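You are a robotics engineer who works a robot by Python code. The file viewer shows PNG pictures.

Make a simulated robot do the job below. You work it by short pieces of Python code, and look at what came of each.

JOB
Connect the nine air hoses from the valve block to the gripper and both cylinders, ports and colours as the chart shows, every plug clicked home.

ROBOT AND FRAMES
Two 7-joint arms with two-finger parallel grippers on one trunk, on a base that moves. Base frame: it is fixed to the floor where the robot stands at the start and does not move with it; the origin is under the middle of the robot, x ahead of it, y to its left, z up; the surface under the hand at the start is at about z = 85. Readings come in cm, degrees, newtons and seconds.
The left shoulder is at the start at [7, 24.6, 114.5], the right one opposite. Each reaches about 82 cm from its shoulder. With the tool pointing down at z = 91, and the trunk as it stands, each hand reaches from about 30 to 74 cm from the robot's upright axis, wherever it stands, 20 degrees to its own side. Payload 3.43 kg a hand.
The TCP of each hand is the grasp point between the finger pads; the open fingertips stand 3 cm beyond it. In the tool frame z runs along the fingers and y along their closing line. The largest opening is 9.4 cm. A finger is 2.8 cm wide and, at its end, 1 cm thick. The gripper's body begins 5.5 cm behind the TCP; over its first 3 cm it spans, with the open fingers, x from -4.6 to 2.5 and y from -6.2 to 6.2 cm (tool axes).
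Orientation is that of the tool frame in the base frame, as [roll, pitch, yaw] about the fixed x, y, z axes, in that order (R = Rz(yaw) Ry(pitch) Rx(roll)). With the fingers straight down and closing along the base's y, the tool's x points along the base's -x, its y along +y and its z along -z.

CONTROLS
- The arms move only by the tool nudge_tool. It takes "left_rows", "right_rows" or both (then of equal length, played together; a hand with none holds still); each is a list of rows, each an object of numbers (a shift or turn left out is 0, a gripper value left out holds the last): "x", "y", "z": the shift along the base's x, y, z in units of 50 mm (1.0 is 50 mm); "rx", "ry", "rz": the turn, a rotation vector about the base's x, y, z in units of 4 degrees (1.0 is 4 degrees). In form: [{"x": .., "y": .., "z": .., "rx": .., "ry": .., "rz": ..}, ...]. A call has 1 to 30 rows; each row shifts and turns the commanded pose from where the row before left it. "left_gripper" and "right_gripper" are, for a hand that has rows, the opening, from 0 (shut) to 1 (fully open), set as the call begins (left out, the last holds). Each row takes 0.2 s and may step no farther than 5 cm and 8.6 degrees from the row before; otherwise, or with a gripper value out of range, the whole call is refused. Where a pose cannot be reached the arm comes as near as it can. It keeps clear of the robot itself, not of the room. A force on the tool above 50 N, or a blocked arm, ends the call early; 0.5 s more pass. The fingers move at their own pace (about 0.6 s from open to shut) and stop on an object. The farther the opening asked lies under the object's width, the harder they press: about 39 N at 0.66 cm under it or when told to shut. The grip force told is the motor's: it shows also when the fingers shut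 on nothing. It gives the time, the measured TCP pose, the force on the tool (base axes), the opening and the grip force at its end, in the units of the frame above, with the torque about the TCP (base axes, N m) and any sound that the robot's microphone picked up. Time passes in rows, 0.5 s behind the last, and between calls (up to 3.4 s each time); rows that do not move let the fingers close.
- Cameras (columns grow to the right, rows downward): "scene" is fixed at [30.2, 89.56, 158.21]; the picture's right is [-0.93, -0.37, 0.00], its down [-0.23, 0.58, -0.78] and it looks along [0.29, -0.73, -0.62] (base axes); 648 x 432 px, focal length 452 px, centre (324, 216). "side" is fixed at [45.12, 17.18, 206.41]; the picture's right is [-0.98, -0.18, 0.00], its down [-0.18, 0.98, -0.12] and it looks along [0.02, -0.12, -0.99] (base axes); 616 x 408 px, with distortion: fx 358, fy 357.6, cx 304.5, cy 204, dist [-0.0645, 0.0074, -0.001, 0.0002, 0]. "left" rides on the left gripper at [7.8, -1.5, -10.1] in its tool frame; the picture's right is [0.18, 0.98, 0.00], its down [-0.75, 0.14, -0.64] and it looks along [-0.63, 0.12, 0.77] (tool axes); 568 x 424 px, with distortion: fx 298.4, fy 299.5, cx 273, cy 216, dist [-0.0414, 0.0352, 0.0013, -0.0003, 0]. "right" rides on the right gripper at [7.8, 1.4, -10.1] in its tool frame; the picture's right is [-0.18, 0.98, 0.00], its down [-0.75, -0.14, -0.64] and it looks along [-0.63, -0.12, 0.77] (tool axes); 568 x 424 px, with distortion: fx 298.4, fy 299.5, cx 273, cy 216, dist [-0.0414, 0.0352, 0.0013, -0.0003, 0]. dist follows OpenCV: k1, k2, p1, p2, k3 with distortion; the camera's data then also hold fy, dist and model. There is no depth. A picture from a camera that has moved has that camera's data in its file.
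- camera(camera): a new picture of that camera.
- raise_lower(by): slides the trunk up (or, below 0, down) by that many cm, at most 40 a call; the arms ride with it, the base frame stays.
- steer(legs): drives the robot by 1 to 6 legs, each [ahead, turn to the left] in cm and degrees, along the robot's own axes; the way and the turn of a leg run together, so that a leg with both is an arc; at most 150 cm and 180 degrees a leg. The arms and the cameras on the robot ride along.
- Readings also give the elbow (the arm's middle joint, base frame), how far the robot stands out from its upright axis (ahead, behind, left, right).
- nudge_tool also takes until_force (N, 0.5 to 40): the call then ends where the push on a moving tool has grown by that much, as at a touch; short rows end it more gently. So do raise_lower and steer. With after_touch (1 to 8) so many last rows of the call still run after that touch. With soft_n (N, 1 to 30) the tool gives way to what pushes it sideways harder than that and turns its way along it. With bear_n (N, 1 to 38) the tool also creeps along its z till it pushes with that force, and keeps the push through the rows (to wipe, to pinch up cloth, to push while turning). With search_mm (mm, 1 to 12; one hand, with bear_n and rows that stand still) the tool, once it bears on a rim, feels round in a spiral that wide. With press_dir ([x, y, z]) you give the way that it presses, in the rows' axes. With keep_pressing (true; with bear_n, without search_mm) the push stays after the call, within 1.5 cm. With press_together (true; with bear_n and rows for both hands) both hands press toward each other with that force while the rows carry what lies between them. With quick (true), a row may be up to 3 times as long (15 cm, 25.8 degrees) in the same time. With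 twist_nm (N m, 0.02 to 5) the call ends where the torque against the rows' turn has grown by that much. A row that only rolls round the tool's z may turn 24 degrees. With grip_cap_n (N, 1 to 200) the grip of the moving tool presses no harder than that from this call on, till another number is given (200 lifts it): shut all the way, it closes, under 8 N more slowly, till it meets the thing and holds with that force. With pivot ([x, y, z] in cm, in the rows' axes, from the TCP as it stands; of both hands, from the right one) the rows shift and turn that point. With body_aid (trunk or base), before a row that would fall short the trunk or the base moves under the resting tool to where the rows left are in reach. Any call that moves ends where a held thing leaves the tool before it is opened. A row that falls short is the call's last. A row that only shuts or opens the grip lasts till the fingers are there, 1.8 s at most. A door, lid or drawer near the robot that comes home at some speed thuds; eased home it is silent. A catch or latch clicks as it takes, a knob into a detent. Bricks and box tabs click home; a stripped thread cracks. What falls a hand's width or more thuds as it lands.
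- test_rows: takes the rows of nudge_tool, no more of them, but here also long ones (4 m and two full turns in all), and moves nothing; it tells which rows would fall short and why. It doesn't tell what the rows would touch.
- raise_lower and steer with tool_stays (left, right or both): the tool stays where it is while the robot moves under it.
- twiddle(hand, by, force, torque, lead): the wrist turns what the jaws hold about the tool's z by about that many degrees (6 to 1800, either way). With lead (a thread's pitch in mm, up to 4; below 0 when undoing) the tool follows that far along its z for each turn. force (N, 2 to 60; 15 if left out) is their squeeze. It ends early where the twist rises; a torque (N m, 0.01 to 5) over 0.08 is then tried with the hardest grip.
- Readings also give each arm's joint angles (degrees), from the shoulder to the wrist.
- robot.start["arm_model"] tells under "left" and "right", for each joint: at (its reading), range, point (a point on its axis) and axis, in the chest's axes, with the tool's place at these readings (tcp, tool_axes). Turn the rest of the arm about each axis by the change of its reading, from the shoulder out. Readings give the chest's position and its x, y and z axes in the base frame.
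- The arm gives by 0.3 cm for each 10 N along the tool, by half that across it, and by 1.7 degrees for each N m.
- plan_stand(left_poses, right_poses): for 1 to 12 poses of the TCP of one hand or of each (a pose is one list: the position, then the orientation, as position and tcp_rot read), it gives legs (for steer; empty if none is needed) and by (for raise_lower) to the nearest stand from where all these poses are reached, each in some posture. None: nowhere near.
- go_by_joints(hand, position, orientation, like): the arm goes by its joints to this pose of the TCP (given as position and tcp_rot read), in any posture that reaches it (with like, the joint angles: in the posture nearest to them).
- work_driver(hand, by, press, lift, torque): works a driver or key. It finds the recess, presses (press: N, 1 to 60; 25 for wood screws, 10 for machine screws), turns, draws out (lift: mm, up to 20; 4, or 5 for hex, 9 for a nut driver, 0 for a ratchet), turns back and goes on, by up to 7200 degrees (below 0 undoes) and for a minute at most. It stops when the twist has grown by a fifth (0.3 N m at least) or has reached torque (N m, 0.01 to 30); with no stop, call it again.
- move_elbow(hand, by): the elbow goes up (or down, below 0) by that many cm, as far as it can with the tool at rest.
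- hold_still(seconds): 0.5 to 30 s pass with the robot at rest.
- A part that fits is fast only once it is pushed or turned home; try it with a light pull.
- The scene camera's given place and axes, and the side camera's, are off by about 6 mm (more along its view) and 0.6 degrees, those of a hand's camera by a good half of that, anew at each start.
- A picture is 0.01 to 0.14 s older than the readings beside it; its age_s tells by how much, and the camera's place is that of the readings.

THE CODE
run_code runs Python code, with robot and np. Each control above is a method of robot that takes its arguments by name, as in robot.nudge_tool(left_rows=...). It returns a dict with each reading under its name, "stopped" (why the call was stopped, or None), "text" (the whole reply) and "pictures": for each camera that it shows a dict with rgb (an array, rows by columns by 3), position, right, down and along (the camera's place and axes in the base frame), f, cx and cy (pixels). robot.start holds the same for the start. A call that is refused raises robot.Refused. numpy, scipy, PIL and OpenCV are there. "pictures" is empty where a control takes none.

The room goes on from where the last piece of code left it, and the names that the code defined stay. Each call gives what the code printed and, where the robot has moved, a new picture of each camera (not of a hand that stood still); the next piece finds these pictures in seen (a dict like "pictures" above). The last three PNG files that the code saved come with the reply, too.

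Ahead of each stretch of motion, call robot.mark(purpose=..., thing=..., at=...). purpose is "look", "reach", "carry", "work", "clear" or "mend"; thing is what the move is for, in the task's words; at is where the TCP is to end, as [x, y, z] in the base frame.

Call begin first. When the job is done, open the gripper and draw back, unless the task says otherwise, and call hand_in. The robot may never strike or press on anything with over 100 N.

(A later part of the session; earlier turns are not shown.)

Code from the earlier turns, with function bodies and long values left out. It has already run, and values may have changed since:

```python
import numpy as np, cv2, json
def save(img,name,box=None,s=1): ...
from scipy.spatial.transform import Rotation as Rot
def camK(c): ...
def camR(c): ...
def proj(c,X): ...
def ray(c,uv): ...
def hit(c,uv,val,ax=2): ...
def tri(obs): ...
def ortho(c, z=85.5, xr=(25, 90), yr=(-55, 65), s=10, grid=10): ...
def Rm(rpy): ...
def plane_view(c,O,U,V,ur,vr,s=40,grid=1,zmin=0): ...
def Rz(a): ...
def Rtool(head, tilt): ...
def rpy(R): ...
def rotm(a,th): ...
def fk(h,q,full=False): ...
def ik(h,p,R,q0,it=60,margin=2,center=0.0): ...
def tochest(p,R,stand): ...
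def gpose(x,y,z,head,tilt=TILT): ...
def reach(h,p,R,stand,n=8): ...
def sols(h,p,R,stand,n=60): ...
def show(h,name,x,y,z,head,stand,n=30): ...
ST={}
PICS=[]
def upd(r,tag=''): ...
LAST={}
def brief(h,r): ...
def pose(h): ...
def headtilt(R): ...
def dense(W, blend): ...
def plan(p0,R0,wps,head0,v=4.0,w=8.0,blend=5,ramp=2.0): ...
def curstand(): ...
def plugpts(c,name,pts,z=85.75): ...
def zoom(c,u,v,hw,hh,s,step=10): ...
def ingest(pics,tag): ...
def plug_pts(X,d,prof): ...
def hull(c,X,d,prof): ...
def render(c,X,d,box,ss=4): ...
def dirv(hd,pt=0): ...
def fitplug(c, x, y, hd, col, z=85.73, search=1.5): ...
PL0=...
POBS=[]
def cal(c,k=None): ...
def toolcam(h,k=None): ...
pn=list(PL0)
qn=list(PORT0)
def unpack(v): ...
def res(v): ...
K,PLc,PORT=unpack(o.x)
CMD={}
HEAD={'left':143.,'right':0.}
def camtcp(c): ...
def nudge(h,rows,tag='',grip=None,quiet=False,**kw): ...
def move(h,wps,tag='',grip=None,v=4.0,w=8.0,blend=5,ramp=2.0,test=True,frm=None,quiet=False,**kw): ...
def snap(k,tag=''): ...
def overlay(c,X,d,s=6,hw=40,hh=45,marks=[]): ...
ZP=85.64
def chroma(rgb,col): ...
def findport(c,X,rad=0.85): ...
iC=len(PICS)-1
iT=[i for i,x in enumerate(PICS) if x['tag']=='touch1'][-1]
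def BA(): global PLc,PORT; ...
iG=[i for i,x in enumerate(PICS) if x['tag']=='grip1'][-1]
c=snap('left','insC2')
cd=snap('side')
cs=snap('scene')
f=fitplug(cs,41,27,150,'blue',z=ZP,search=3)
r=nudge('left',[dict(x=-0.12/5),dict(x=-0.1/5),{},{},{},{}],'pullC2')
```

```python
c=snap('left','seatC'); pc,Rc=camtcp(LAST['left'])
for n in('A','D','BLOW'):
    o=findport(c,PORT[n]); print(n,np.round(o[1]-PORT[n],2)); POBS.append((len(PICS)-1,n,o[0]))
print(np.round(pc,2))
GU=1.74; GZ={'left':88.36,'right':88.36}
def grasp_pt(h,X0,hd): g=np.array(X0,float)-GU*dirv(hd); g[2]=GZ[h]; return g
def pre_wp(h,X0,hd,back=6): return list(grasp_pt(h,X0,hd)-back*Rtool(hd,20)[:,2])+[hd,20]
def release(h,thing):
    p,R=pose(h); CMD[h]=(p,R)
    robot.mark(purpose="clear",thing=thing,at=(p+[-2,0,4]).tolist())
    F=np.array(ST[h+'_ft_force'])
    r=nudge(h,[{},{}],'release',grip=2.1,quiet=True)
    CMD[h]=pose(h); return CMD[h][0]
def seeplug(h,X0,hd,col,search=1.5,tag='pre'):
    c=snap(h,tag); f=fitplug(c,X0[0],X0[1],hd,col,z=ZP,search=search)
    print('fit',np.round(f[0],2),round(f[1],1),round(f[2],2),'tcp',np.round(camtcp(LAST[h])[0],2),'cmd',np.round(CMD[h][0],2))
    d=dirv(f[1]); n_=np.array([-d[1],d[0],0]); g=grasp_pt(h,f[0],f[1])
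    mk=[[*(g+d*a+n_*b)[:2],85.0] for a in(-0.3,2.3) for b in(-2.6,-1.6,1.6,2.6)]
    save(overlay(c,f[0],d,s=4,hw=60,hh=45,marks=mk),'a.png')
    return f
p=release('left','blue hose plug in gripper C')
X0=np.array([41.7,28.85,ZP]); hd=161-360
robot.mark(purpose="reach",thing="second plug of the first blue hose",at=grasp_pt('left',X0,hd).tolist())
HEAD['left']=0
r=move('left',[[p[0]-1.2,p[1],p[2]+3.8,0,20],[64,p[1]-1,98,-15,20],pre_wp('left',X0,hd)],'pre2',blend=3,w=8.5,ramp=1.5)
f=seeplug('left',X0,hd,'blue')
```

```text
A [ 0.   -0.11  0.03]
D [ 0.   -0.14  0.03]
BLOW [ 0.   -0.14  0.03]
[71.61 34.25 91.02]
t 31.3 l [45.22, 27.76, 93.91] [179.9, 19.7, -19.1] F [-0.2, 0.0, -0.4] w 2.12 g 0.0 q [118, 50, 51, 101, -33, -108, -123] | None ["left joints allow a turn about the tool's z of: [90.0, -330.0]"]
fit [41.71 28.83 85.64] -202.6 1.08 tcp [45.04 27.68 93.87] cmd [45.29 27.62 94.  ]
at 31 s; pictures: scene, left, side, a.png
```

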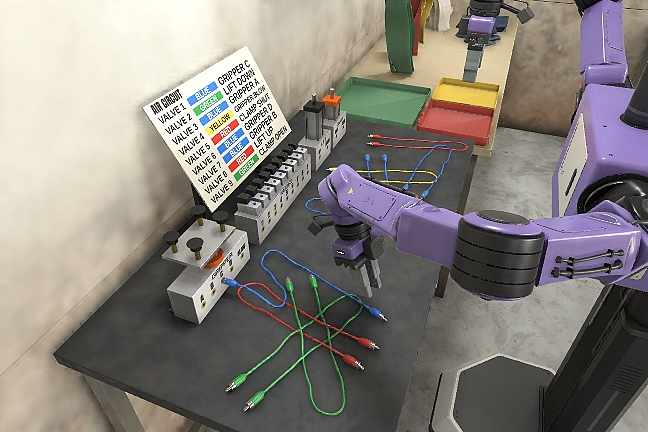

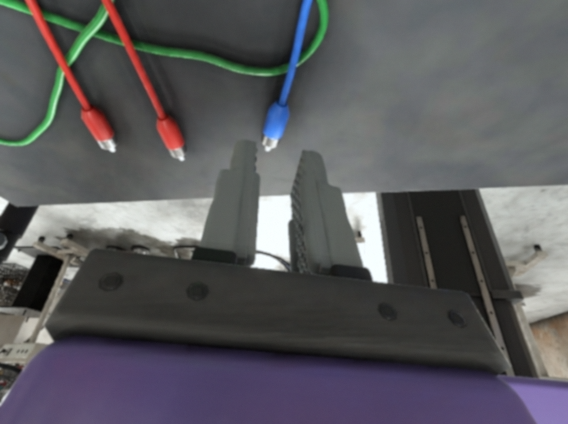

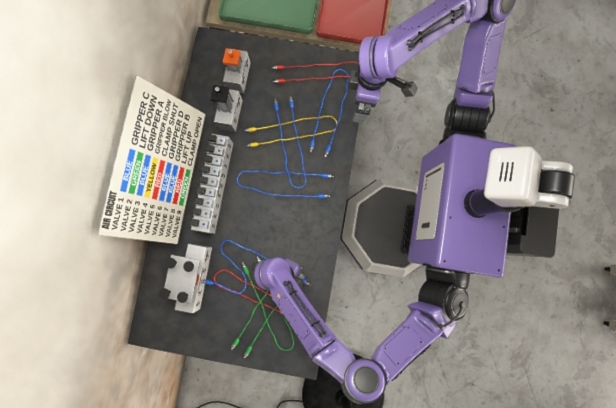

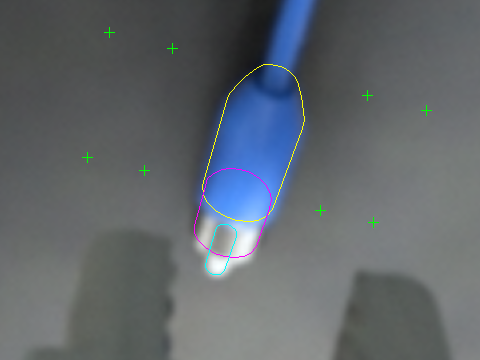

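```python
def fused(h,tag=''):
    # new picture; hand position as the mean of command, reading and camera data
    snap(h,tag); pc,Rc=camtcp(LAST[h]); est=(pc+pose(h)[0]+CMD[h][0])/3
    CMD[h]=(est,CMD[h][1]); c=cal(LAST[h]); c['position']=c['position']+est-pc
    return c
def seeplug(h,X0,hd,col,search=1.5,tag='pre'):
    c=fused(h,tag); f=fitplug(c,X0[0],X0[1],hd,col,z=ZP,search=search)
    print('fit',np.round(f[0],2),round(f[1],1),round(f[2],2),'est',np.round(CMD[h][0],2))
    d=dirv(f[1]); n_=np.array([-d[1],d[0],0]); g=grasp_pt(h,f[0],f[1])
    mk=[[*(g+d*a+n_*b)[:2],85.0] for a in(-0.3,2.3) for b in(-2.5,-1.4,1.4,2.5)]
    save(overlay(c,f[0],d,s=4,hw=60,hh=45,marks=mk),'a.png')
    return f
GRIPZ={}
def grasp(h,f,opening=2.8):
    g=grasp_pt(h,f[0],f[1]); R=Rtool(f[1],20)
    move(h,[list(g-1.8*R[:,2])+[f[1],20],list(g)+[f[1],20]],'down',grip=opening,v=1.8,blend=1,ramp=2,quiet=True)
    F=ST[h+'_ft_force']
    r=nudge(h,[{},{}],'grip',grip=0); print('force at bottom',F)
    c=fused(h,'grip'); GRIPZ[h]=CMD[h][0][2]; print('grip at',np.round(CMD[h][0],2))
    assert 1.05<ST[h+'_gripper_width']<1.45,'odd width'
    return c
FACE=74.57; PRE=69.4
def seeports(h,target,cg=None):
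    c=fused(h,'pre'+target); out=[]
    for n in qn:
        if abs(PORT[n][1]-PORT[target][1])>12: continue
        uv=proj(c,PORT[n])[0]
        if not(30<uv[0]<540 and 30<uv[1]<400): continue
        o=findport(c,PORT[n])
        if o and 1.5<o[2]<1.95 and o[3]>0.6 and o[4]>1.0:
            out.append((n,o[1]-PORT[n])); POBS.append((len(PICS)-1,n,o[0]))
    print('est',np.round(CMD[h][0],2),[(n,np.round(d[1:],2).tolist()) for n,d in out])
    u=272 if h=='left' else 276
    ims=[zoom(c,u,178,24,38,6)]
    if cg is not None: ims=[zoom(cg,u,178,24,38,6)]+ims
    y=PORT[target][1]
    ims.append(cv2.resize(plane_view(c,[FACE,0,0],[0,-1,0],[0,0,-1],(-y-9,-y+9),(-93,-83),s=40,grid=2),None,fx=456/400,fy=456/400)[:456])
    save(np.hstack(ims),'a.png')
    return out
f=seeplug('left',X0,hd,'blue')
cg=grasp('left',f)
y=PORT['V1'][1]
robot.mark(purpose="carry",thing="blue hose plug to valve 1",at=[71.65,y,91.0])
p=CMD['left'][0]
r=move('left',[[p[0]+1,p[1],97,HEAD['left']+15,20],[61,y,97,-12,20],[65.5,y,91.6,0,20],[PRE,y,91.05,0,20]],'preV1',blend=4,w=8.5,ramp=1.5)
out=seeports('left','V1',cg)
```

```text
fit [41.8  28.85 85.64] -202.4 1.09 est [45.18 27.69 93.93]
t 33.6 l [43.39, 28.25, 88.45] [180.0, 19.9, -22.3] F [0.4, -0.1, 1.1] w 1.15 g 39.4 q [112, 52, 50, 104, -43, -101, -127] | None ["left joints allow a turn about the tool's z of: [50.0, -360.0]"]
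force at bottom [0.0, -0.5, 0.6]
grip at [43.38 28.2  88.37]
t 39.6 l [69.27, 16.23, 91.08] [-179.7, 20.1, -179.9] F [0.3, 1.0, -0.4] w 1.14 g 39.8 q [117, 0, 16, 62, -15, -44, 34] | None ["left joints allow a turn about the tool's z of: [230.0, -160.0]"]
est [69.28 16.18 91.05] [('BLOW', [-0.07, 0.04]), ('V3', [0.02, 0.04]), ('V4', [0.07, 0.03])]
at 40 s; pictures: scene, left, side, a.png
```

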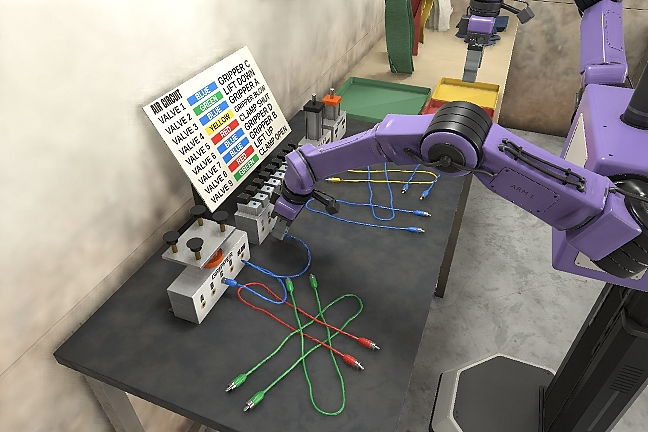

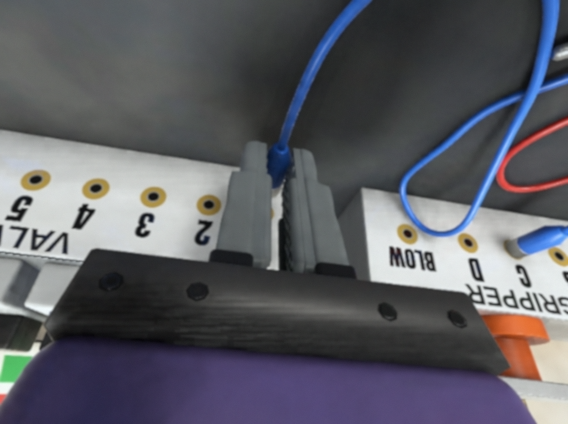

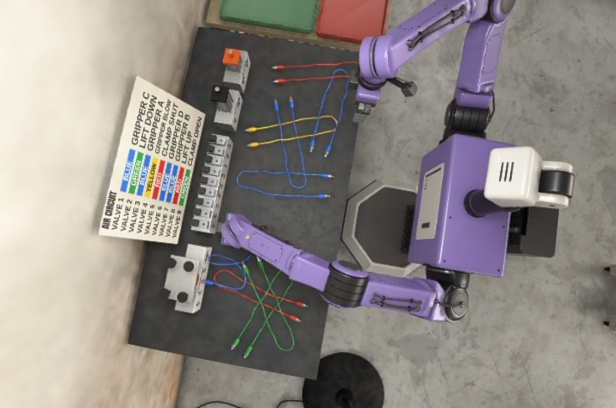

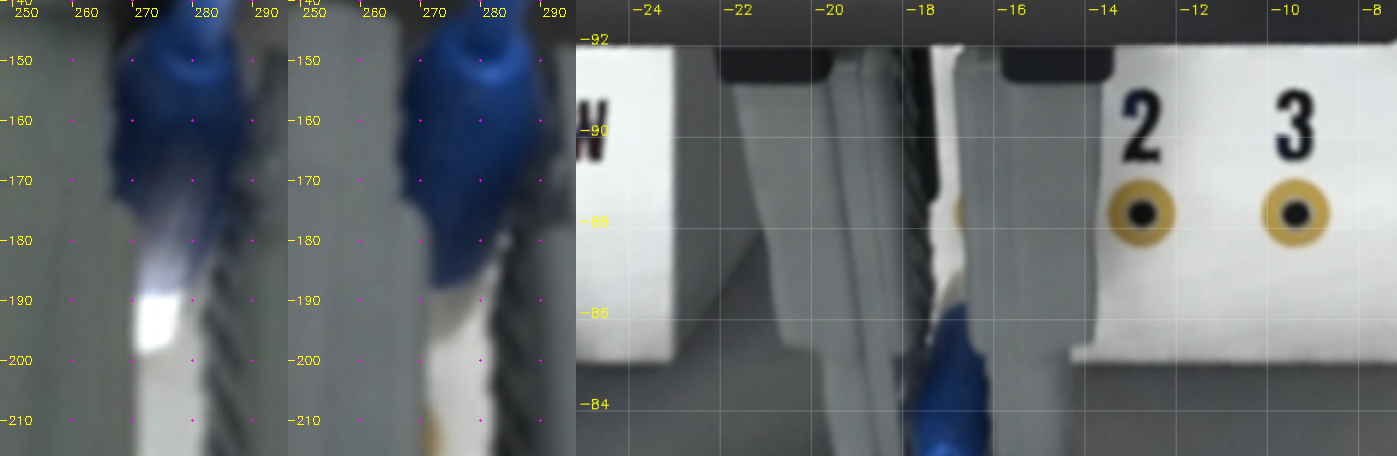

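```python
def rel(h,uv,zrel):
    # point seen at uv, at height zrel from the TCP, for the hand at heading 0 / lean 20: (ahead, left)
    tc=toolcam(h); R=Rtool(0,20); d=dict(tc); d['position']=R@tc['position']
    for k in('right','down','along'): d[k]=R@tc[k]
    return np.round(hit(d,uv,zrel)[0][:2],2)
for nm,uv,z in[('1 collar',(273.3,204),-2.08),('1 body',(274,195.5),-2.03),('1 rear',(279.3,154),-2.69),('1 seated collar',(273,201.5),-2.08),('1 seated body',(273,193.5),-2.03),('2 collar',(273,199),-2.08),('2 body',(273,189),-2.03),('2 rear',(281,148),-2.69),('2 collar now',(273,197),-2.08),('2 body now',(273,188.3),-2.03)]:
    print(nm,rel('left',uv,z))
iS=[i for i,x in enumerate(PICS) if x['tag']=='seatC'][-1]
save(np.hstack([zoom(PICS[i],274,178,20,38,7) for i in(iT,iG,iC,iS,len(PICS)-1)]),'a.png')
```

```text
1 collar [3.12 0.33]
1 body [2.2  0.21]
1 rear [-0.33 -0.02]
1 seated collar [2.87 0.26]
1 seated body [2.03 0.12]
2 collar [2.63 0.22]
2 body [1.63 0.05]
2 rear [-0.75 -0.02]
2 collar now [2.43 0.19]
2 body now [1.56 0.04]
at 40 s; pictures: a.png
```

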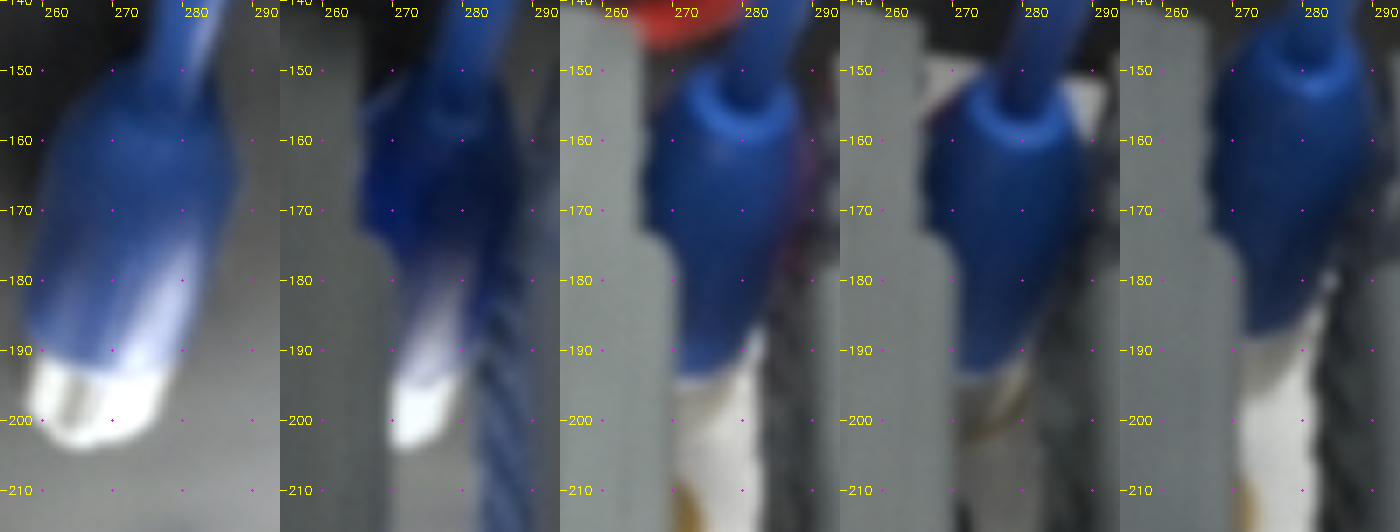

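```python
GU=1.95; GZ={'left':88.31,'right':88.31}
def insert(h,target,out,zrel,xs,thing,dy=0,dz=0):
    # zrel: plug axis below TCP; xs: TCP x expected when seated
    if out:
        ys=np.array([PORT[n][1] for n,d in out]); D=np.array([d for n,d in out]); wt=1/(np.abs(ys-PORT[target][1])+2); off=(D*wt[:,None]).sum(0)/wt.sum()
    else: off=np.zeros(3)
    y=PORT[target][1]+off[1]+dy; z=PORT[target][2]+off[2]+zrel+dz; p=CMD[h][0]
    robot.mark(purpose="work",thing=thing,at=[xs,y,z])
    x1=xs-1.35; xe=xs+0.7; a=x1-p[0]
    rows=[dict(x=a*0.55/5,y=(y-p[1])/5,z=(z-p[2])/5),dict(x=a*0.45/5)]+[dict(x=(xe-x1)/10/5)]*10
    r=nudge(h,rows,'ins'+target,until_force=19); print('aim',round(y,2),round(z,2),'M',ST[h+'_moment'])
    return r
def snapped(r): return any(('snap' in l or 'click' in l) for l in r['text'].split('\n') if l.startswith('heard'))
def pull(h,thing):
    F=ST[h+'_ft_force'][0]; x0=ST[h+'_position'][0]; b=(max(-F,0)+4.5)/21
    robot.mark(purpose="work",thing='light pull on '+thing,at=ST[h+'_position'])
    r=nudge(h,[dict(x=-b*0.5/5),dict(x=-b*0.35/5),dict(x=-b*0.15/5),{},{}],'pull')
    ok=ST[h+'_ft_force'][0]>2.5 and x0-ST[h+'_position'][0]<0.25
    print('pull',ST[h+'_ft_force'],'moved',round(ST[h+'_position'][0]-x0,2),'HOLDS' if ok else 'UNSURE'); return ok
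r=insert('left','V1',out,2.72,71.95,'blue hose plug into valve 1')
ok=snapped(r) and pull('left','the plug in valve 1')
c=snap('left','seatV1'); save(zoom(c,274,178,24,38,6),'a.png')
```

```text
t 42.5 l [71.81, 16.2, 91.29] [179.8, 18.7, 179.9] F [-19.2, 1.2, 0.2] w 1.1 g 39.0 q [108, -1, 18, 45, -11, -55, 33] | None ["left joints allow a turn about the tool's z of: [220.0, -160.0]", 'heard: snap']
aim 16.16 91.05 M [0.02, 0.56, 0.04]
t 43.6 l [71.9, 16.14, 91.17] [-180.0, 20.3, -180.0] F [3.9, 1.3, 0.6] w 1.1 g 38.9 q [111, 0, 17, 51, -13, -50, 33] | None ["left joints allow a turn about the tool's z of: [220.0, -160.0]"]
pull [3.9, 1.3, 0.6] moved 0.09 HOLDS
at 44 s; pictures: scene, left, side, a.png
```

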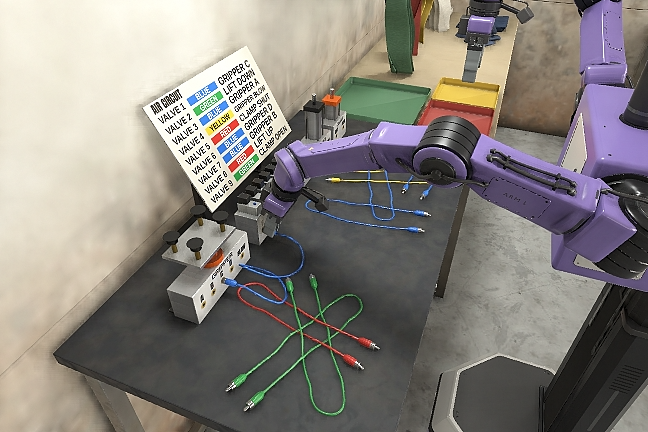

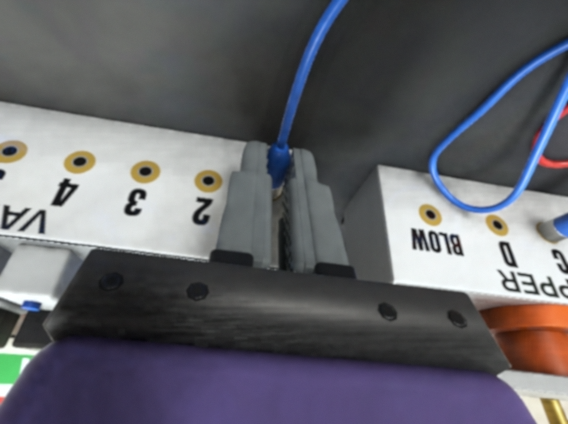

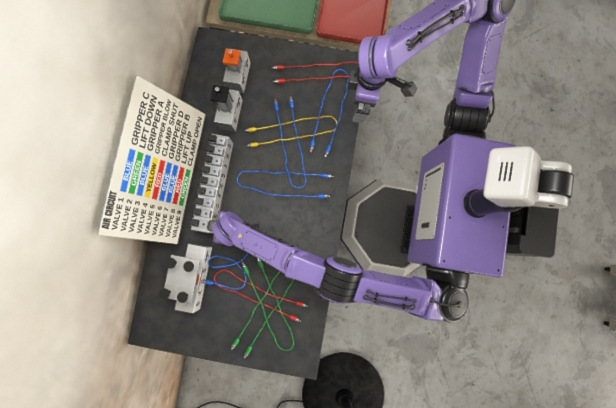

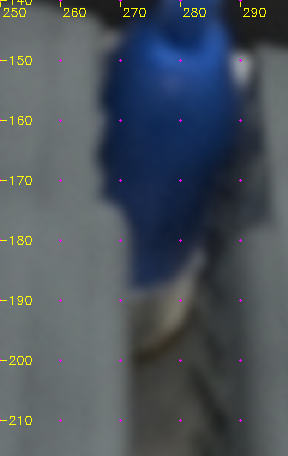

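```python
def goto_pre(h,X0,hd,col,thing,via=None,search=1.5,grip=None):
    p=CMD[h][0]; hd0=HEAD[h]
    robot.mark(purpose="reach",thing=thing,at=grasp_pt(h,X0,hd).tolist())
    W=[[p[0]-1.2,p[1],p[2]+3.8,hd0,20]]
    e=pre_wp(h,X0,hd)
    if via is None:
        a=np.array(W[0]); b=np.array(e); m=a+(b-a)*0.3; m[0]=min(m[0],65); m[2]=98.5; m[3]=hd0+(hd-hd0)*0.15; via=[list(m)]
    r=move(h,W+via+[e],'pre',blend=4,w=8.5,ramp=1.5,grip=grip)
    return seeplug(h,X0,hd,col,search)
p=release('left','blue hose plug in valve 1'); HEAD['left']=0
f=goto_pre('left',np.array([39.9,-7.7,ZP]),184-360,'blue','plug of the second blue hose')
cs=snap('scene'); cd=snap('side')
save(np.hstack([zoom(cs,270,265,60,50,5,0),zoom(cd,235,260,50,50,5,0)]),'b.png')
```

```text
t 49.5 l [44.05, -7.52, 93.98] [179.9, 20.3, 4.2] F [0.4, 0.3, 0.2] w 2.13 g 0.1 q [104, 0, 67, 73, -20, -96, -84] | None ["left joints allow a turn about the tool's z of: [140.0, -160.0]"]
fit [40.34 -7.65 85.64] -175.9 1.09 est [43.95 -7.54 93.9 ]
at 49 s; pictures: scene, left, side, a.png, b.png
```

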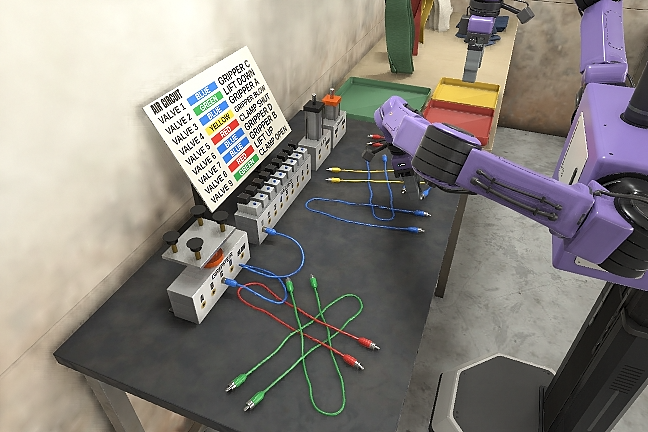

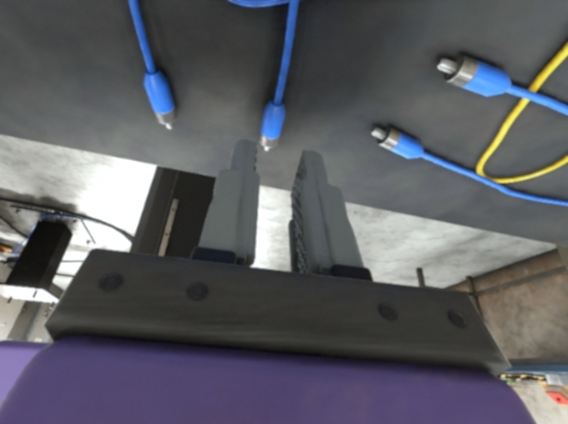

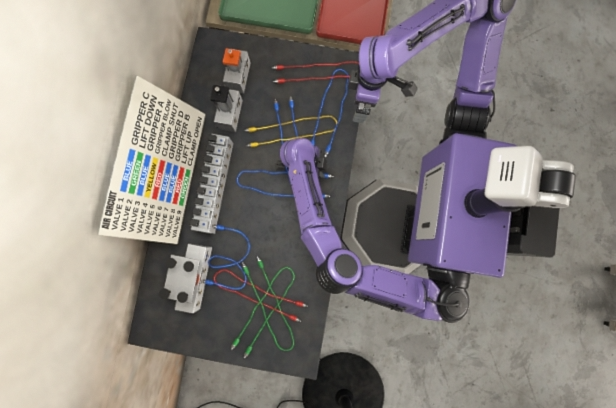

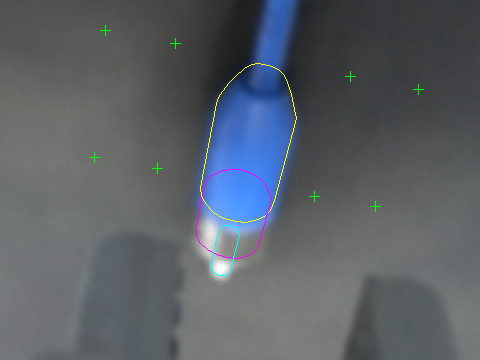

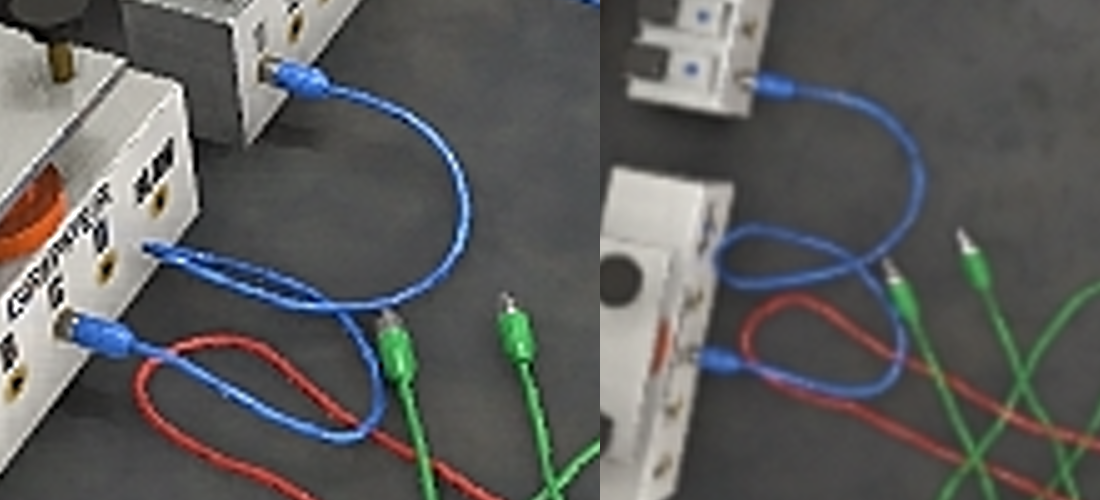

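```python
def carry(h,target,via,thing,hd_end=0,**kw):
    y=PORT[target][1]; p=CMD[h][0]; hd0=HEAD[h]
    robot.mark(purpose="carry",thing=thing,at=[71.7,y,91.0])
    z=PORT[target][2]+GRIPZ[h]-85.66+0.03
    W=[[p[0],p[1],95,hd0+(hd_end-hd0)*0.04,20]]+via+[[65.5,y,z+0.8,hd_end,20],[PRE,y,z,hd_end,20]]
    return move(h,W,'pre'+target,blend=5,w=8.5,ramp=1.5,**kw)
cg=grasp('left',f)
r=carry('left','A',[[58,41.5,97,-15,20]],'blue hose plug to gripper A')
out=seeports('left','A',cg)
```

```text
t 51.9 l [42.17, -7.48, 88.47] [179.9, 20.3, 4.0] F [0.3, -1.0, 1.5] w 1.15 g 39.0 q [100, 0, 65, 76, -27, -89, -86] | None ["left joints allow a turn about the tool's z of: [130.0, -160.0]"]
force at bottom [0.0, 0.4, 0.1]
grip at [42.21 -7.5  88.33]
t 57.5 l [69.43, 41.63, 91.03] [179.9, 20.2, 179.7] F [-0.4, -0.5, -0.1] w 1.15 g 38.9 q [110, 33, 29, 52, -28, -54, 13] | None ["left joints allow a turn about the tool's z of: [200.0, -180.0]"]
est [69.42 41.59 91.  ] [('B', [0.03, 0.01]), ('D', [0.03, 0.01])]
at 58 s; pictures: scene, left, side, a.png
```

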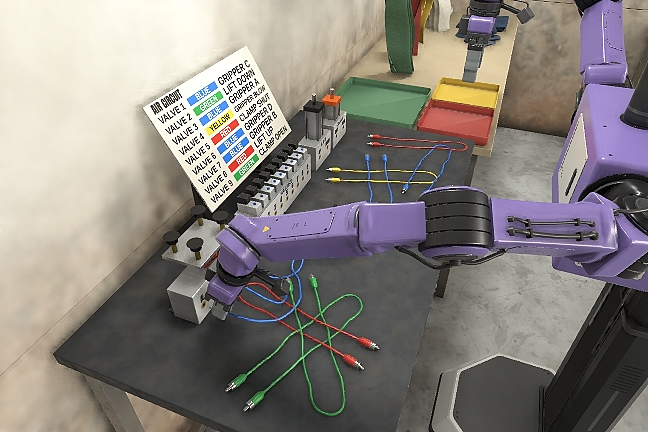

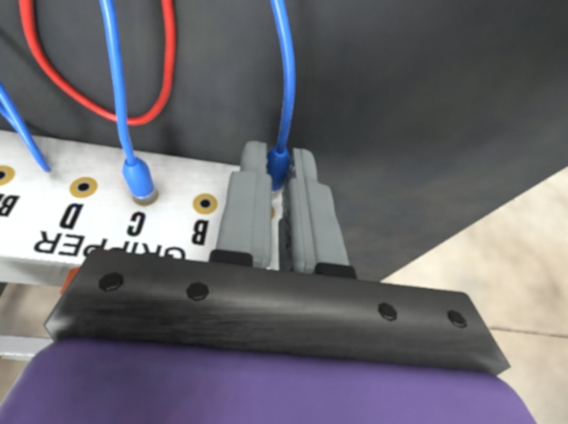

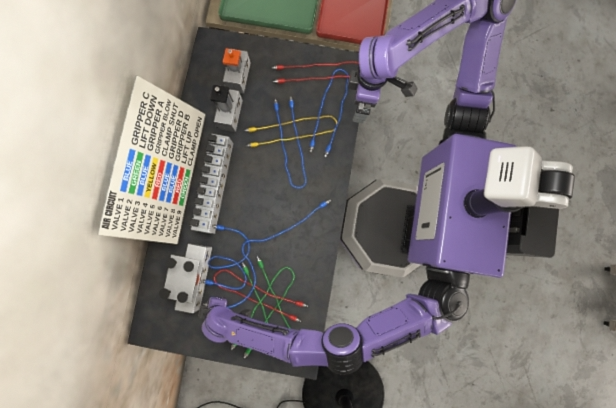

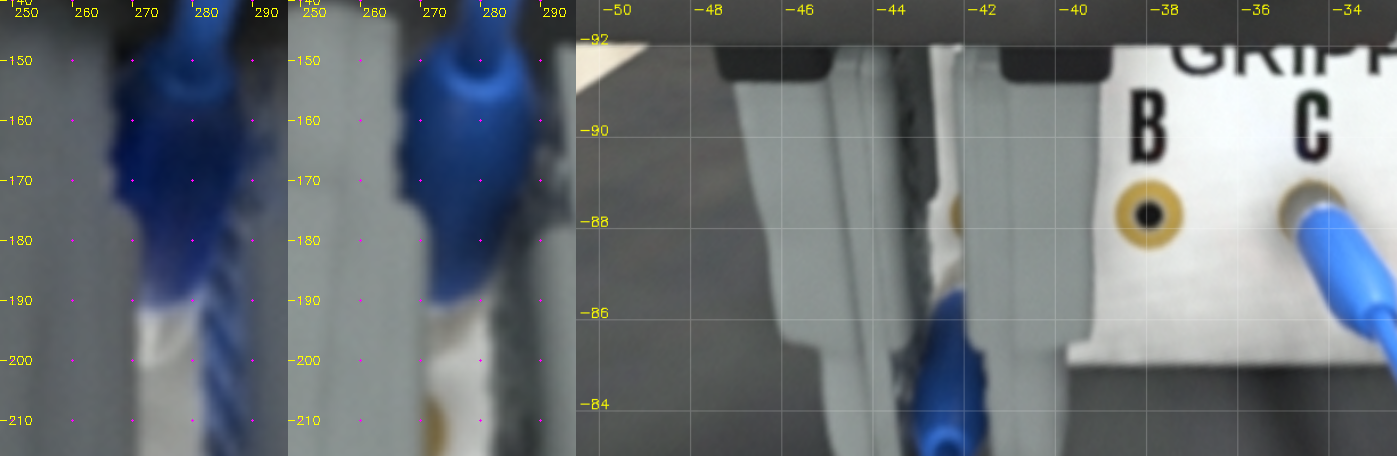

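```python
def locate(col,x,y,hd,search=4,cams=('side','scene')):
    o=[]
    for k in cams:
        f=fitplug(snap(k),x,y,hd,col,z=ZP,search=search)
        if f is not None: print(k,np.round(f[0],2),round(f[1]),round(f[2],2)); o.append(f)
    return o
r=insert('left','A',out,2.70,71.75,'blue hose plug into gripper A')
ok=snapped(r) and pull('left','the plug in gripper A')
x=hit(snap('side'),(328,201.5),ZP)[0]; print(x)
o=locate('blue',x[0],x[1],-145,2,('side',))
if ok:
    p=release('left','blue hose plug in gripper A'); HEAD['left']=0
    f=goto_pre('left',o[0][0],o[0][1],'blue','second plug of the second blue hose')
```

```text
t 60.4 l [71.7, 41.66, 91.17] [179.6, 19.4, 179.6] F [-13.5, 2.3, 1.1] w 1.15 g 39.0 q [101, 27, 34, 35, -22, -62, 10] | None ["left joints allow a turn about the tool's z of: [190.0, -170.0]", 'heard: snap']
aim 41.52 91.0 M [0.03, 0.39, 0.01]
t 61.4 l [71.7, 41.47, 91.0] [179.8, 20.5, 179.7] F [2.1, 2.8, 2.5] w 1.15 g 39.3 q [104, 29, 32, 40, -24, -58, 11] | None ["left joints allow a turn about the tool's z of: [190.0, -180.0]"]
pull [2.1, 2.8, 2.5] moved 0.0 UNSURE
[38.62374744  1.23694413 85.64      ]
side [39.4   1.95 85.64] -140 1.53
at 62 s; pictures: scene, left, side
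```

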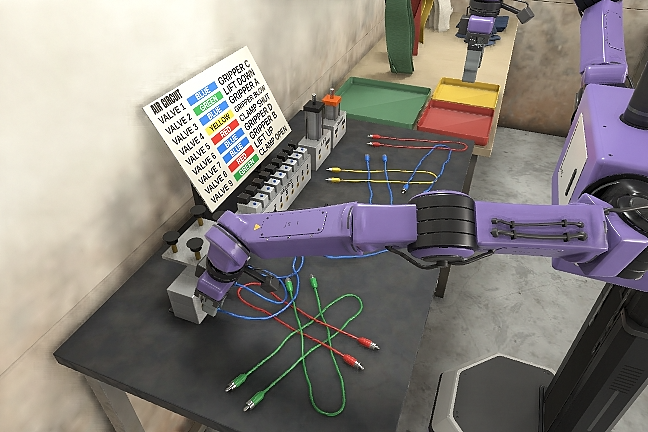

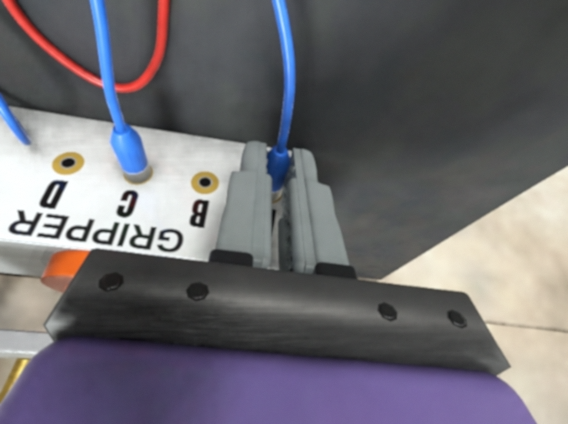

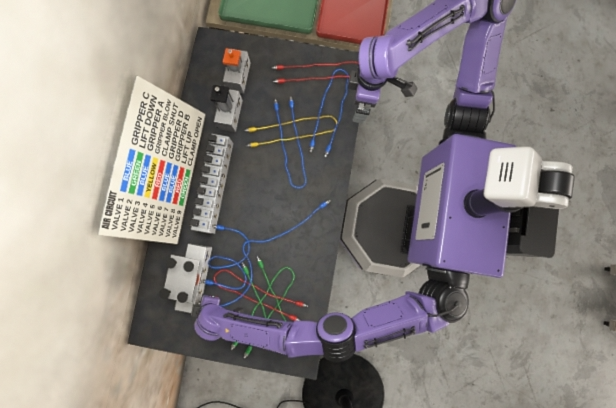

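```python
def pull(h,thing,x0=None):
    F=ST[h+'_ft_force'][0]
    if x0 is None:
        x0=ST[h+'_position'][0]; b=(max(-F,0)+5.5)/21
        robot.mark(purpose="work",thing='light pull on '+thing,at=ST[h+'_position'])
        nudge(h,[dict(x=-b*0.5/5),dict(x=-b*0.35/5),dict(x=-b*0.15/5),{},{}],'pull',quiet=True)
    F=ST[h+'_ft_force'][0]
    if F<3 and x0-ST[h+'_position'][0]<0.25:
        nudge(h,[dict(x=-(4.5-F)/21/5),{},{}],'pull',quiet=True)
    ok=ST[h+'_ft_force'][0]>2.8 and x0-ST[h+'_position'][0]<0.3
    print('pull',ST[h+'_ft_force'],'moved',round(ST[h+'_position'][0]-x0,2),'HOLDS' if ok else 'UNSURE'); return ok
def brief(h,r):
    extra=[l for l in r['text'].split('\n') if not any(l.startswith(s) for s in('left','right','clock','trunk','robot x','stands','chest','stopped'))]
    print('t',r.get('clock'),h[0],ST[h+'_position'],ST[h+'_tcp_rot'],'F',ST[h+'_ft_force'],'w',ST[h+'_gripper_width'],'q',np.round(ST[h+'_joint angles']).astype(int).tolist(),'|',(r['stopped'] or '')[:110],extra)
ok=pull('left','the plug in gripper A',71.7)
if ok:
    p=release('left','blue hose plug in gripper A'); HEAD['left']=0
    f=goto_pre('left',o[0][0],o[0][1],'blue','second plug of the second blue hose')
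```

```text
pull [5.4, 2.7, 2.1] moved -0.01 HOLDS
t 68.1 l [42.48, 4.35, 94.05] [-179.9, 19.3, 39.6] F [0.9, -0.3, 0.4] w 2.16 q [114, 28, 59, 103, -30, -76, -61] |  []
fit [39.55  1.84 85.64] -135.1 1.09 est [42.48  4.39 93.98]
at 68 s; pictures: scene, left, side, a.png
```

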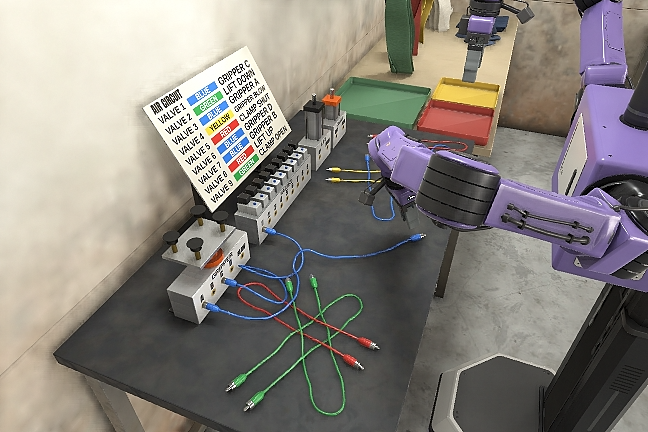

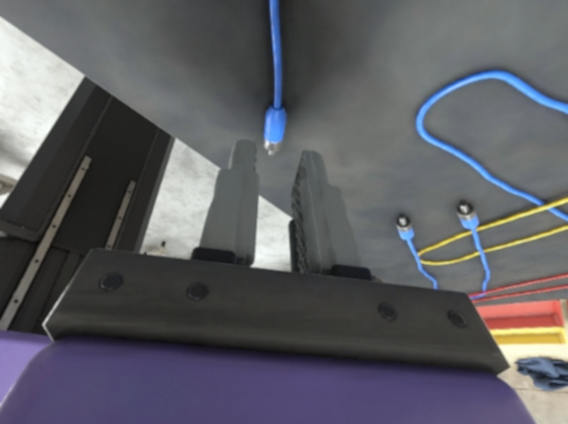

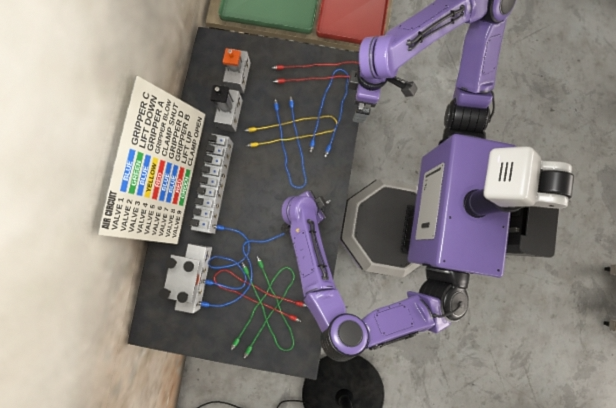

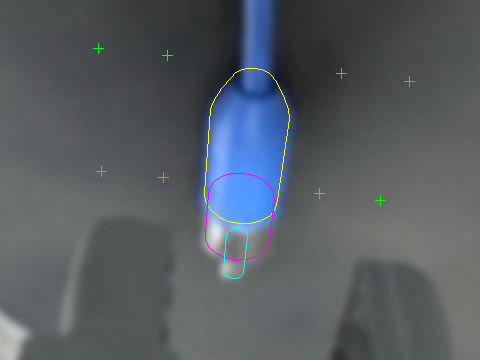

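```python
cg=grasp('left',f)
r=carry('left','V3',[[48,0,99,-80,20],[59,8,97,-12,20]],'blue hose plug to valve 3')
out=seeports('left','V3',cg)
```

```text
t 70.5 l [40.89, 3.13, 88.27] [-180.0, 19.4, 44.5] F [-0.1, -1.0, 3.4] w 1.2 q [110, 25, 55, 106, -39, -64, -58] |  []
force at bottom [-0.1, 1.7, 2.3]
grip at [40.86  3.14 88.25]
t 75.1 l [69.28, 9.3, 91.09] [-180.0, 19.4, 179.7] F [0.1, -0.3, 0.6] w 1.2 q [112, -6, 21, 54, -17, -51, 43] |  []
est [69.39  9.37 90.99] [('V5', [0.01, 0.07]), ('V6', [0.05, 0.06])]
at 75 s; pictures: scene, left, side, a.png
```

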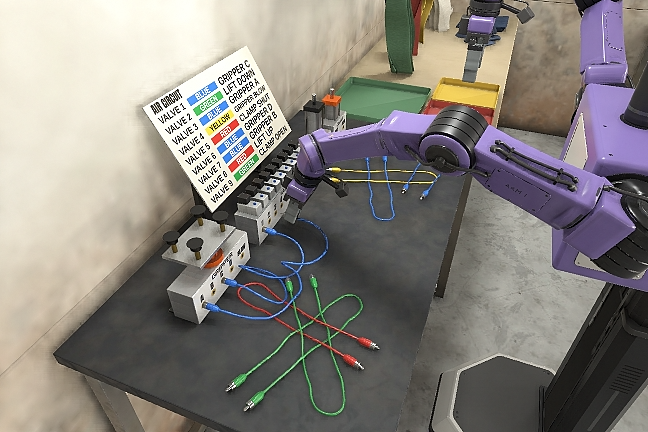

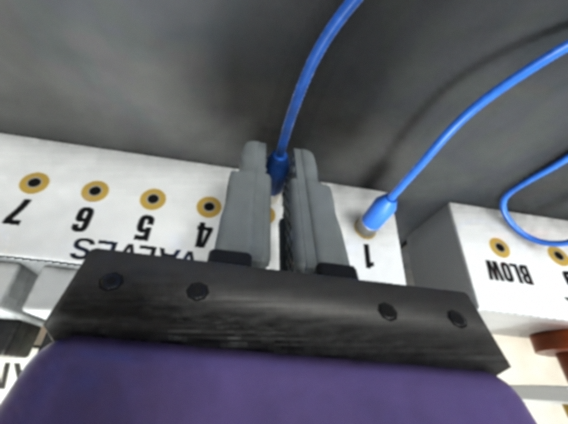

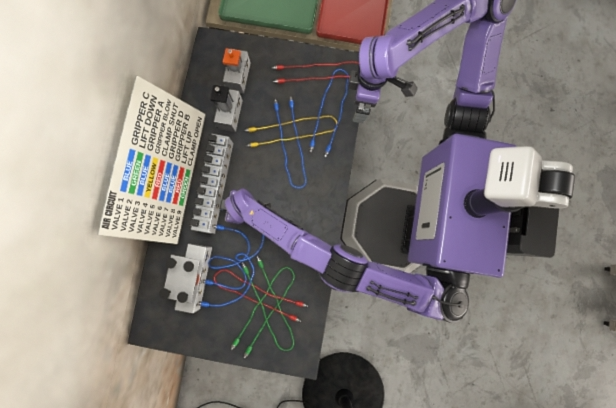

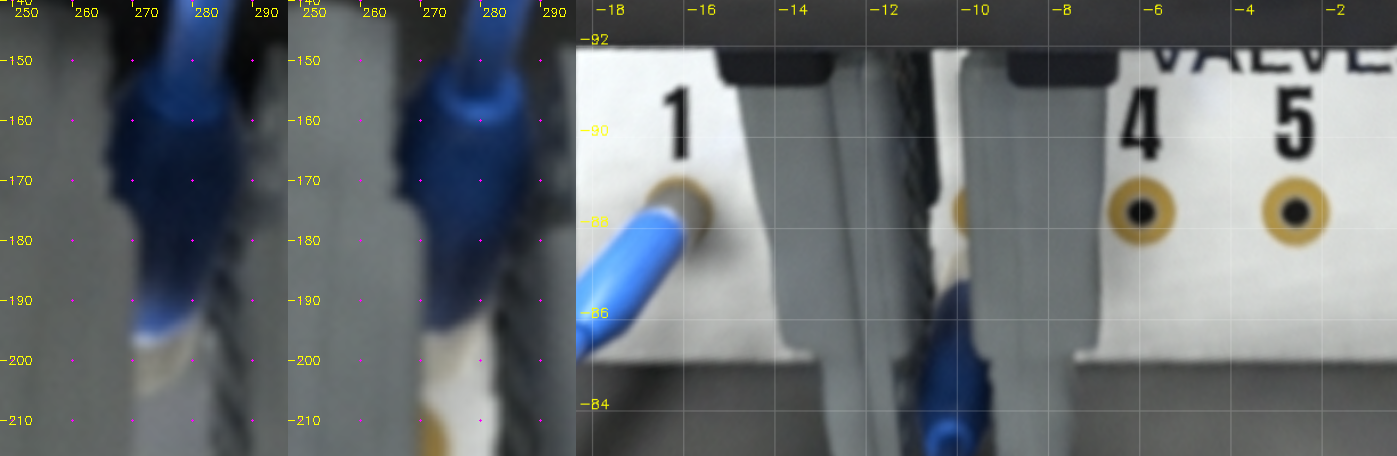

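```python
def fused(h,tag=''):
    snap(h,tag); pc,Rc=camtcp(LAST[h]); est=(pc+pose(h)[0]+CMD[h][0])/3
    Rr_=pose(h)[1]; Re=Rot.from_matrix([Rr_,Rc]).mean().as_matrix()
    CMD[h]=(est,Re); c=cal(LAST[h]); c['position']=c['position']+est-pc
    return c
r=insert('left','V3',out,2.60,71.62,'blue hose plug into valve 3')
ok=snapped(r) and pull('left','the plug in valve 3')
```

```text
t 78.1 l [71.7, 9.4, 90.92] [-179.9, 18.6, 179.5] F [-14.5, -0.4, 0.8] w 1.2 q [104, -7, 23, 37, -14, -60, 41] |  ['heard: snap']
aim 9.39 90.96 M [0.0, 0.37, -0.02]
pull [6.2, -1.4, 0.0] moved -0.2 HOLDS
at 79 s; pictures: scene, left, side
```

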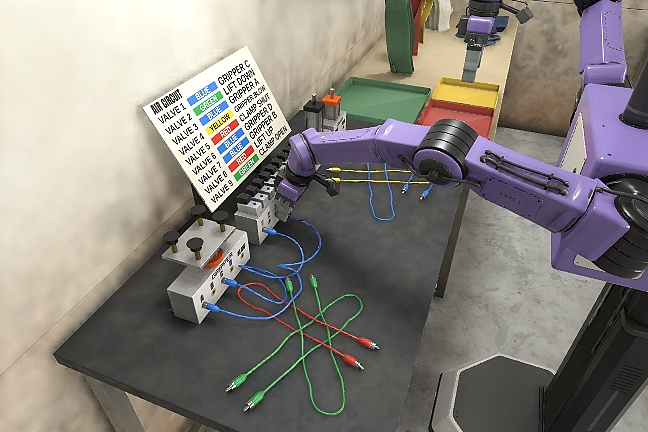

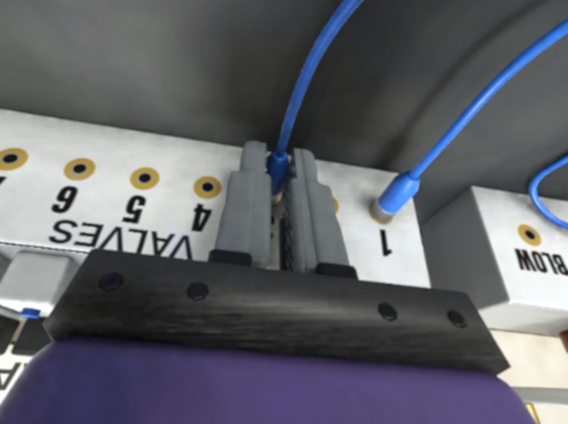

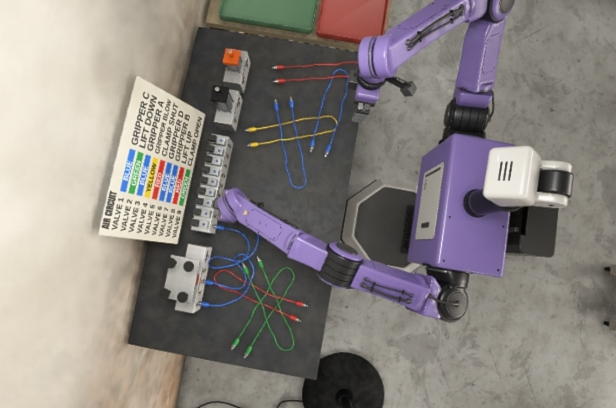

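```python
def dist(h,x,y,z,hd,st):
    p,R=gpose(x,y,z,hd); w=p-19*R[:,2]; pc,_=tochest(w,R,st); sh=np.array([7,24.6 if h=='left' else -24.6,0]); v=pc-sh
    return np.linalg.norm(v),np.degrees(np.arctan2(v[1],v[0]))
T=dict(B=(72,37.9,88.3,0),D=(72,30.7,88.3,0),V2=(72,12.8,88.3,0),V4=(72,6,88.3,0),V7=(72,-4.2,88.3,0),V9=(72,-11,88.3,0),UP=(72,-20.2,88.3,0),DOWN=(72,-26.5,88.3,0),SHUT=(72,-34.5,88.3,0),OPEN=(72,-41,88.3,0))
T.update({n:(PLc[n][0],PLc[n][1],85.7,PL0[n][2]) for n in pn if n[:2] not in('B1','B2')})
for st in[(14,0,-25,114.5),(18,-3,-30,114.5),(14,0,-45,114.5),(18,0,30,114.5),(16,3,45,114.5)]:
    print(st)
    for h in('left','right'): print('  ',h[0],' '.join('%s %.0f/%.0f'%(n,*dist(h,*a,st)) for n,a in T.items() if dist(h,*a,st)[0]<64))
```

```text
(14, 0, -25, 114.5)
   l B 39/54 D 36/43 V2 35/14 V4 37/4 V7 42/-10 V9 46/-17 UP 53/-24 DOWN 57/-28 G1a 39/69 G1b 37/75 G2a 32/55 G2b 27/54 R1a 30/71 R1b 26/66 B3a 51/-29 B3b 50/-36 Ya 47/-25 Yb 52/-28 B4a 48/-45 B4b 45/-53
   r V4 63/55 V7 59/46 V9 57/40 UP 55/30 DOWN 55/24 SHUT 56/15 OPEN 57/9 B3a 51/29 B3b 46/27 Ya 52/35 Yb 53/29 B4a 38/25 B4b 32/27 R2a 48/7 R2b 51/2
(18, -3, -30, 114.5)
   l B 37/69 D 33/59 V2 29/26 V4 30/13 V7 35/-4 V9 39/-12 UP 46/-21 DOWN 51/-25 SHUT 57/-30 OPEN 63/-33 G1a 38/85 G1b 38/92 G2a 31/73 G2b 26/75 R1a 30/90 R1b 26/87 B3a 44/-27 B3b 44/-34 Ya 40/-22 Yb 45/-25 B4a 42/-45 B4b 40/-54 R2a 59/-41 R2b 64/-41
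   r V4 63/63 V7 58/54 V9 56/48 UP 54/38 DOWN 53/31 SHUT 54/23 OPEN 55/16 B3a 49/37 B3b 44/36 Ya 51/44 Yb 51/37 B4a 37/34 B4b 30/37 R2a 46/14 R2b 49/9
(14, 0, -45, 114.5)
   l B 39/87 D 34/78 V2 29/46 V4 30/32 V7 34/15 V9 37/6 UP 44/-4 DOWN 49/-9 SHUT 55/-14 OPEN 61/-17 G1a 40/102 G1b 40/108 G2a 32/91 G2b 27/94 R1a 32/107 R1b 28/105 B3a 42/-10 B3b 42/-18 Ya 38/-5 Yb 43/-8 B4a 40/-29 B4b 38/-39 R2a 56/-25 R2b 62/-26
   r UP 64/47 DOWN 64/41 B3a 59/46 B3b 54/44 Ya 60/51 Yb 61/46 B4a 47/42 B4b 40/42 R2a 57/27 R2b 60/23
(18, 0, 30, 114.5)
   l B 55/-16 D 54/-24 V2 55/-43 V4 57/-50 V7 61/-59 G1a 51/-6 G1b 48/-2 G2a 48/-18 G2b 43/-20 R1a 43/-9 R1b 40/-14 B4a 62/-85 B4b 57/-90
   r B 63/33 D 57/30 V2 42/17 V4 38/10 V7 32/-4 V9 30/-17 UP 29/-35 DOWN 30/-47 SHUT 34/-60 OPEN 37/-69 G2a 58/38 G2b 53/41 R1a 60/46 R1b 56/46 B3a 26/-39 B3b 21/-47 Ya 25/-26 Yb 27/-38 B4a 16/-64 B4b 12/-88 R2a 30/-80 R2b 35/-83
(16, 3, 45, 114.5)
   l B 63/-33 D 62/-40 V2 63/-57 G1a 59/-25 G1b 55/-22 G2a 56/-35 G2b 51/-38 R1a 50/-28 R1b 48/-33 B4b 62/-98
   r B 55/16 D 49/12 V2 35/-5 V4 31/-15 V7 28/-34 V9 27/-48 UP 29/-67 DOWN 32/-78 SHUT 37/-88 OPEN 42/-95 G1a 59/25 G1b 59/30 G2a 49/21 G2b 45/25 R1a 52/31 R1b 47/31 B3a 26/-74 B3b 24/-86 Ya 25/-62 Yb 28/-72 B4a 20/-105 B4b 17/-127 R2a 36/-106 R2b 41/-108
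at 79 s; pictures: none, as the robot has not moved
```

```python
cs=snap('scene'); cd=snap('side')
save(np.hstack([ortho(k,z=85.6,xr=(46,77),yr=(8,44),s=18,grid=5) for k in(cs,cd)]),'a.png')
```

```text
at 79 s; pictures: a.png
```

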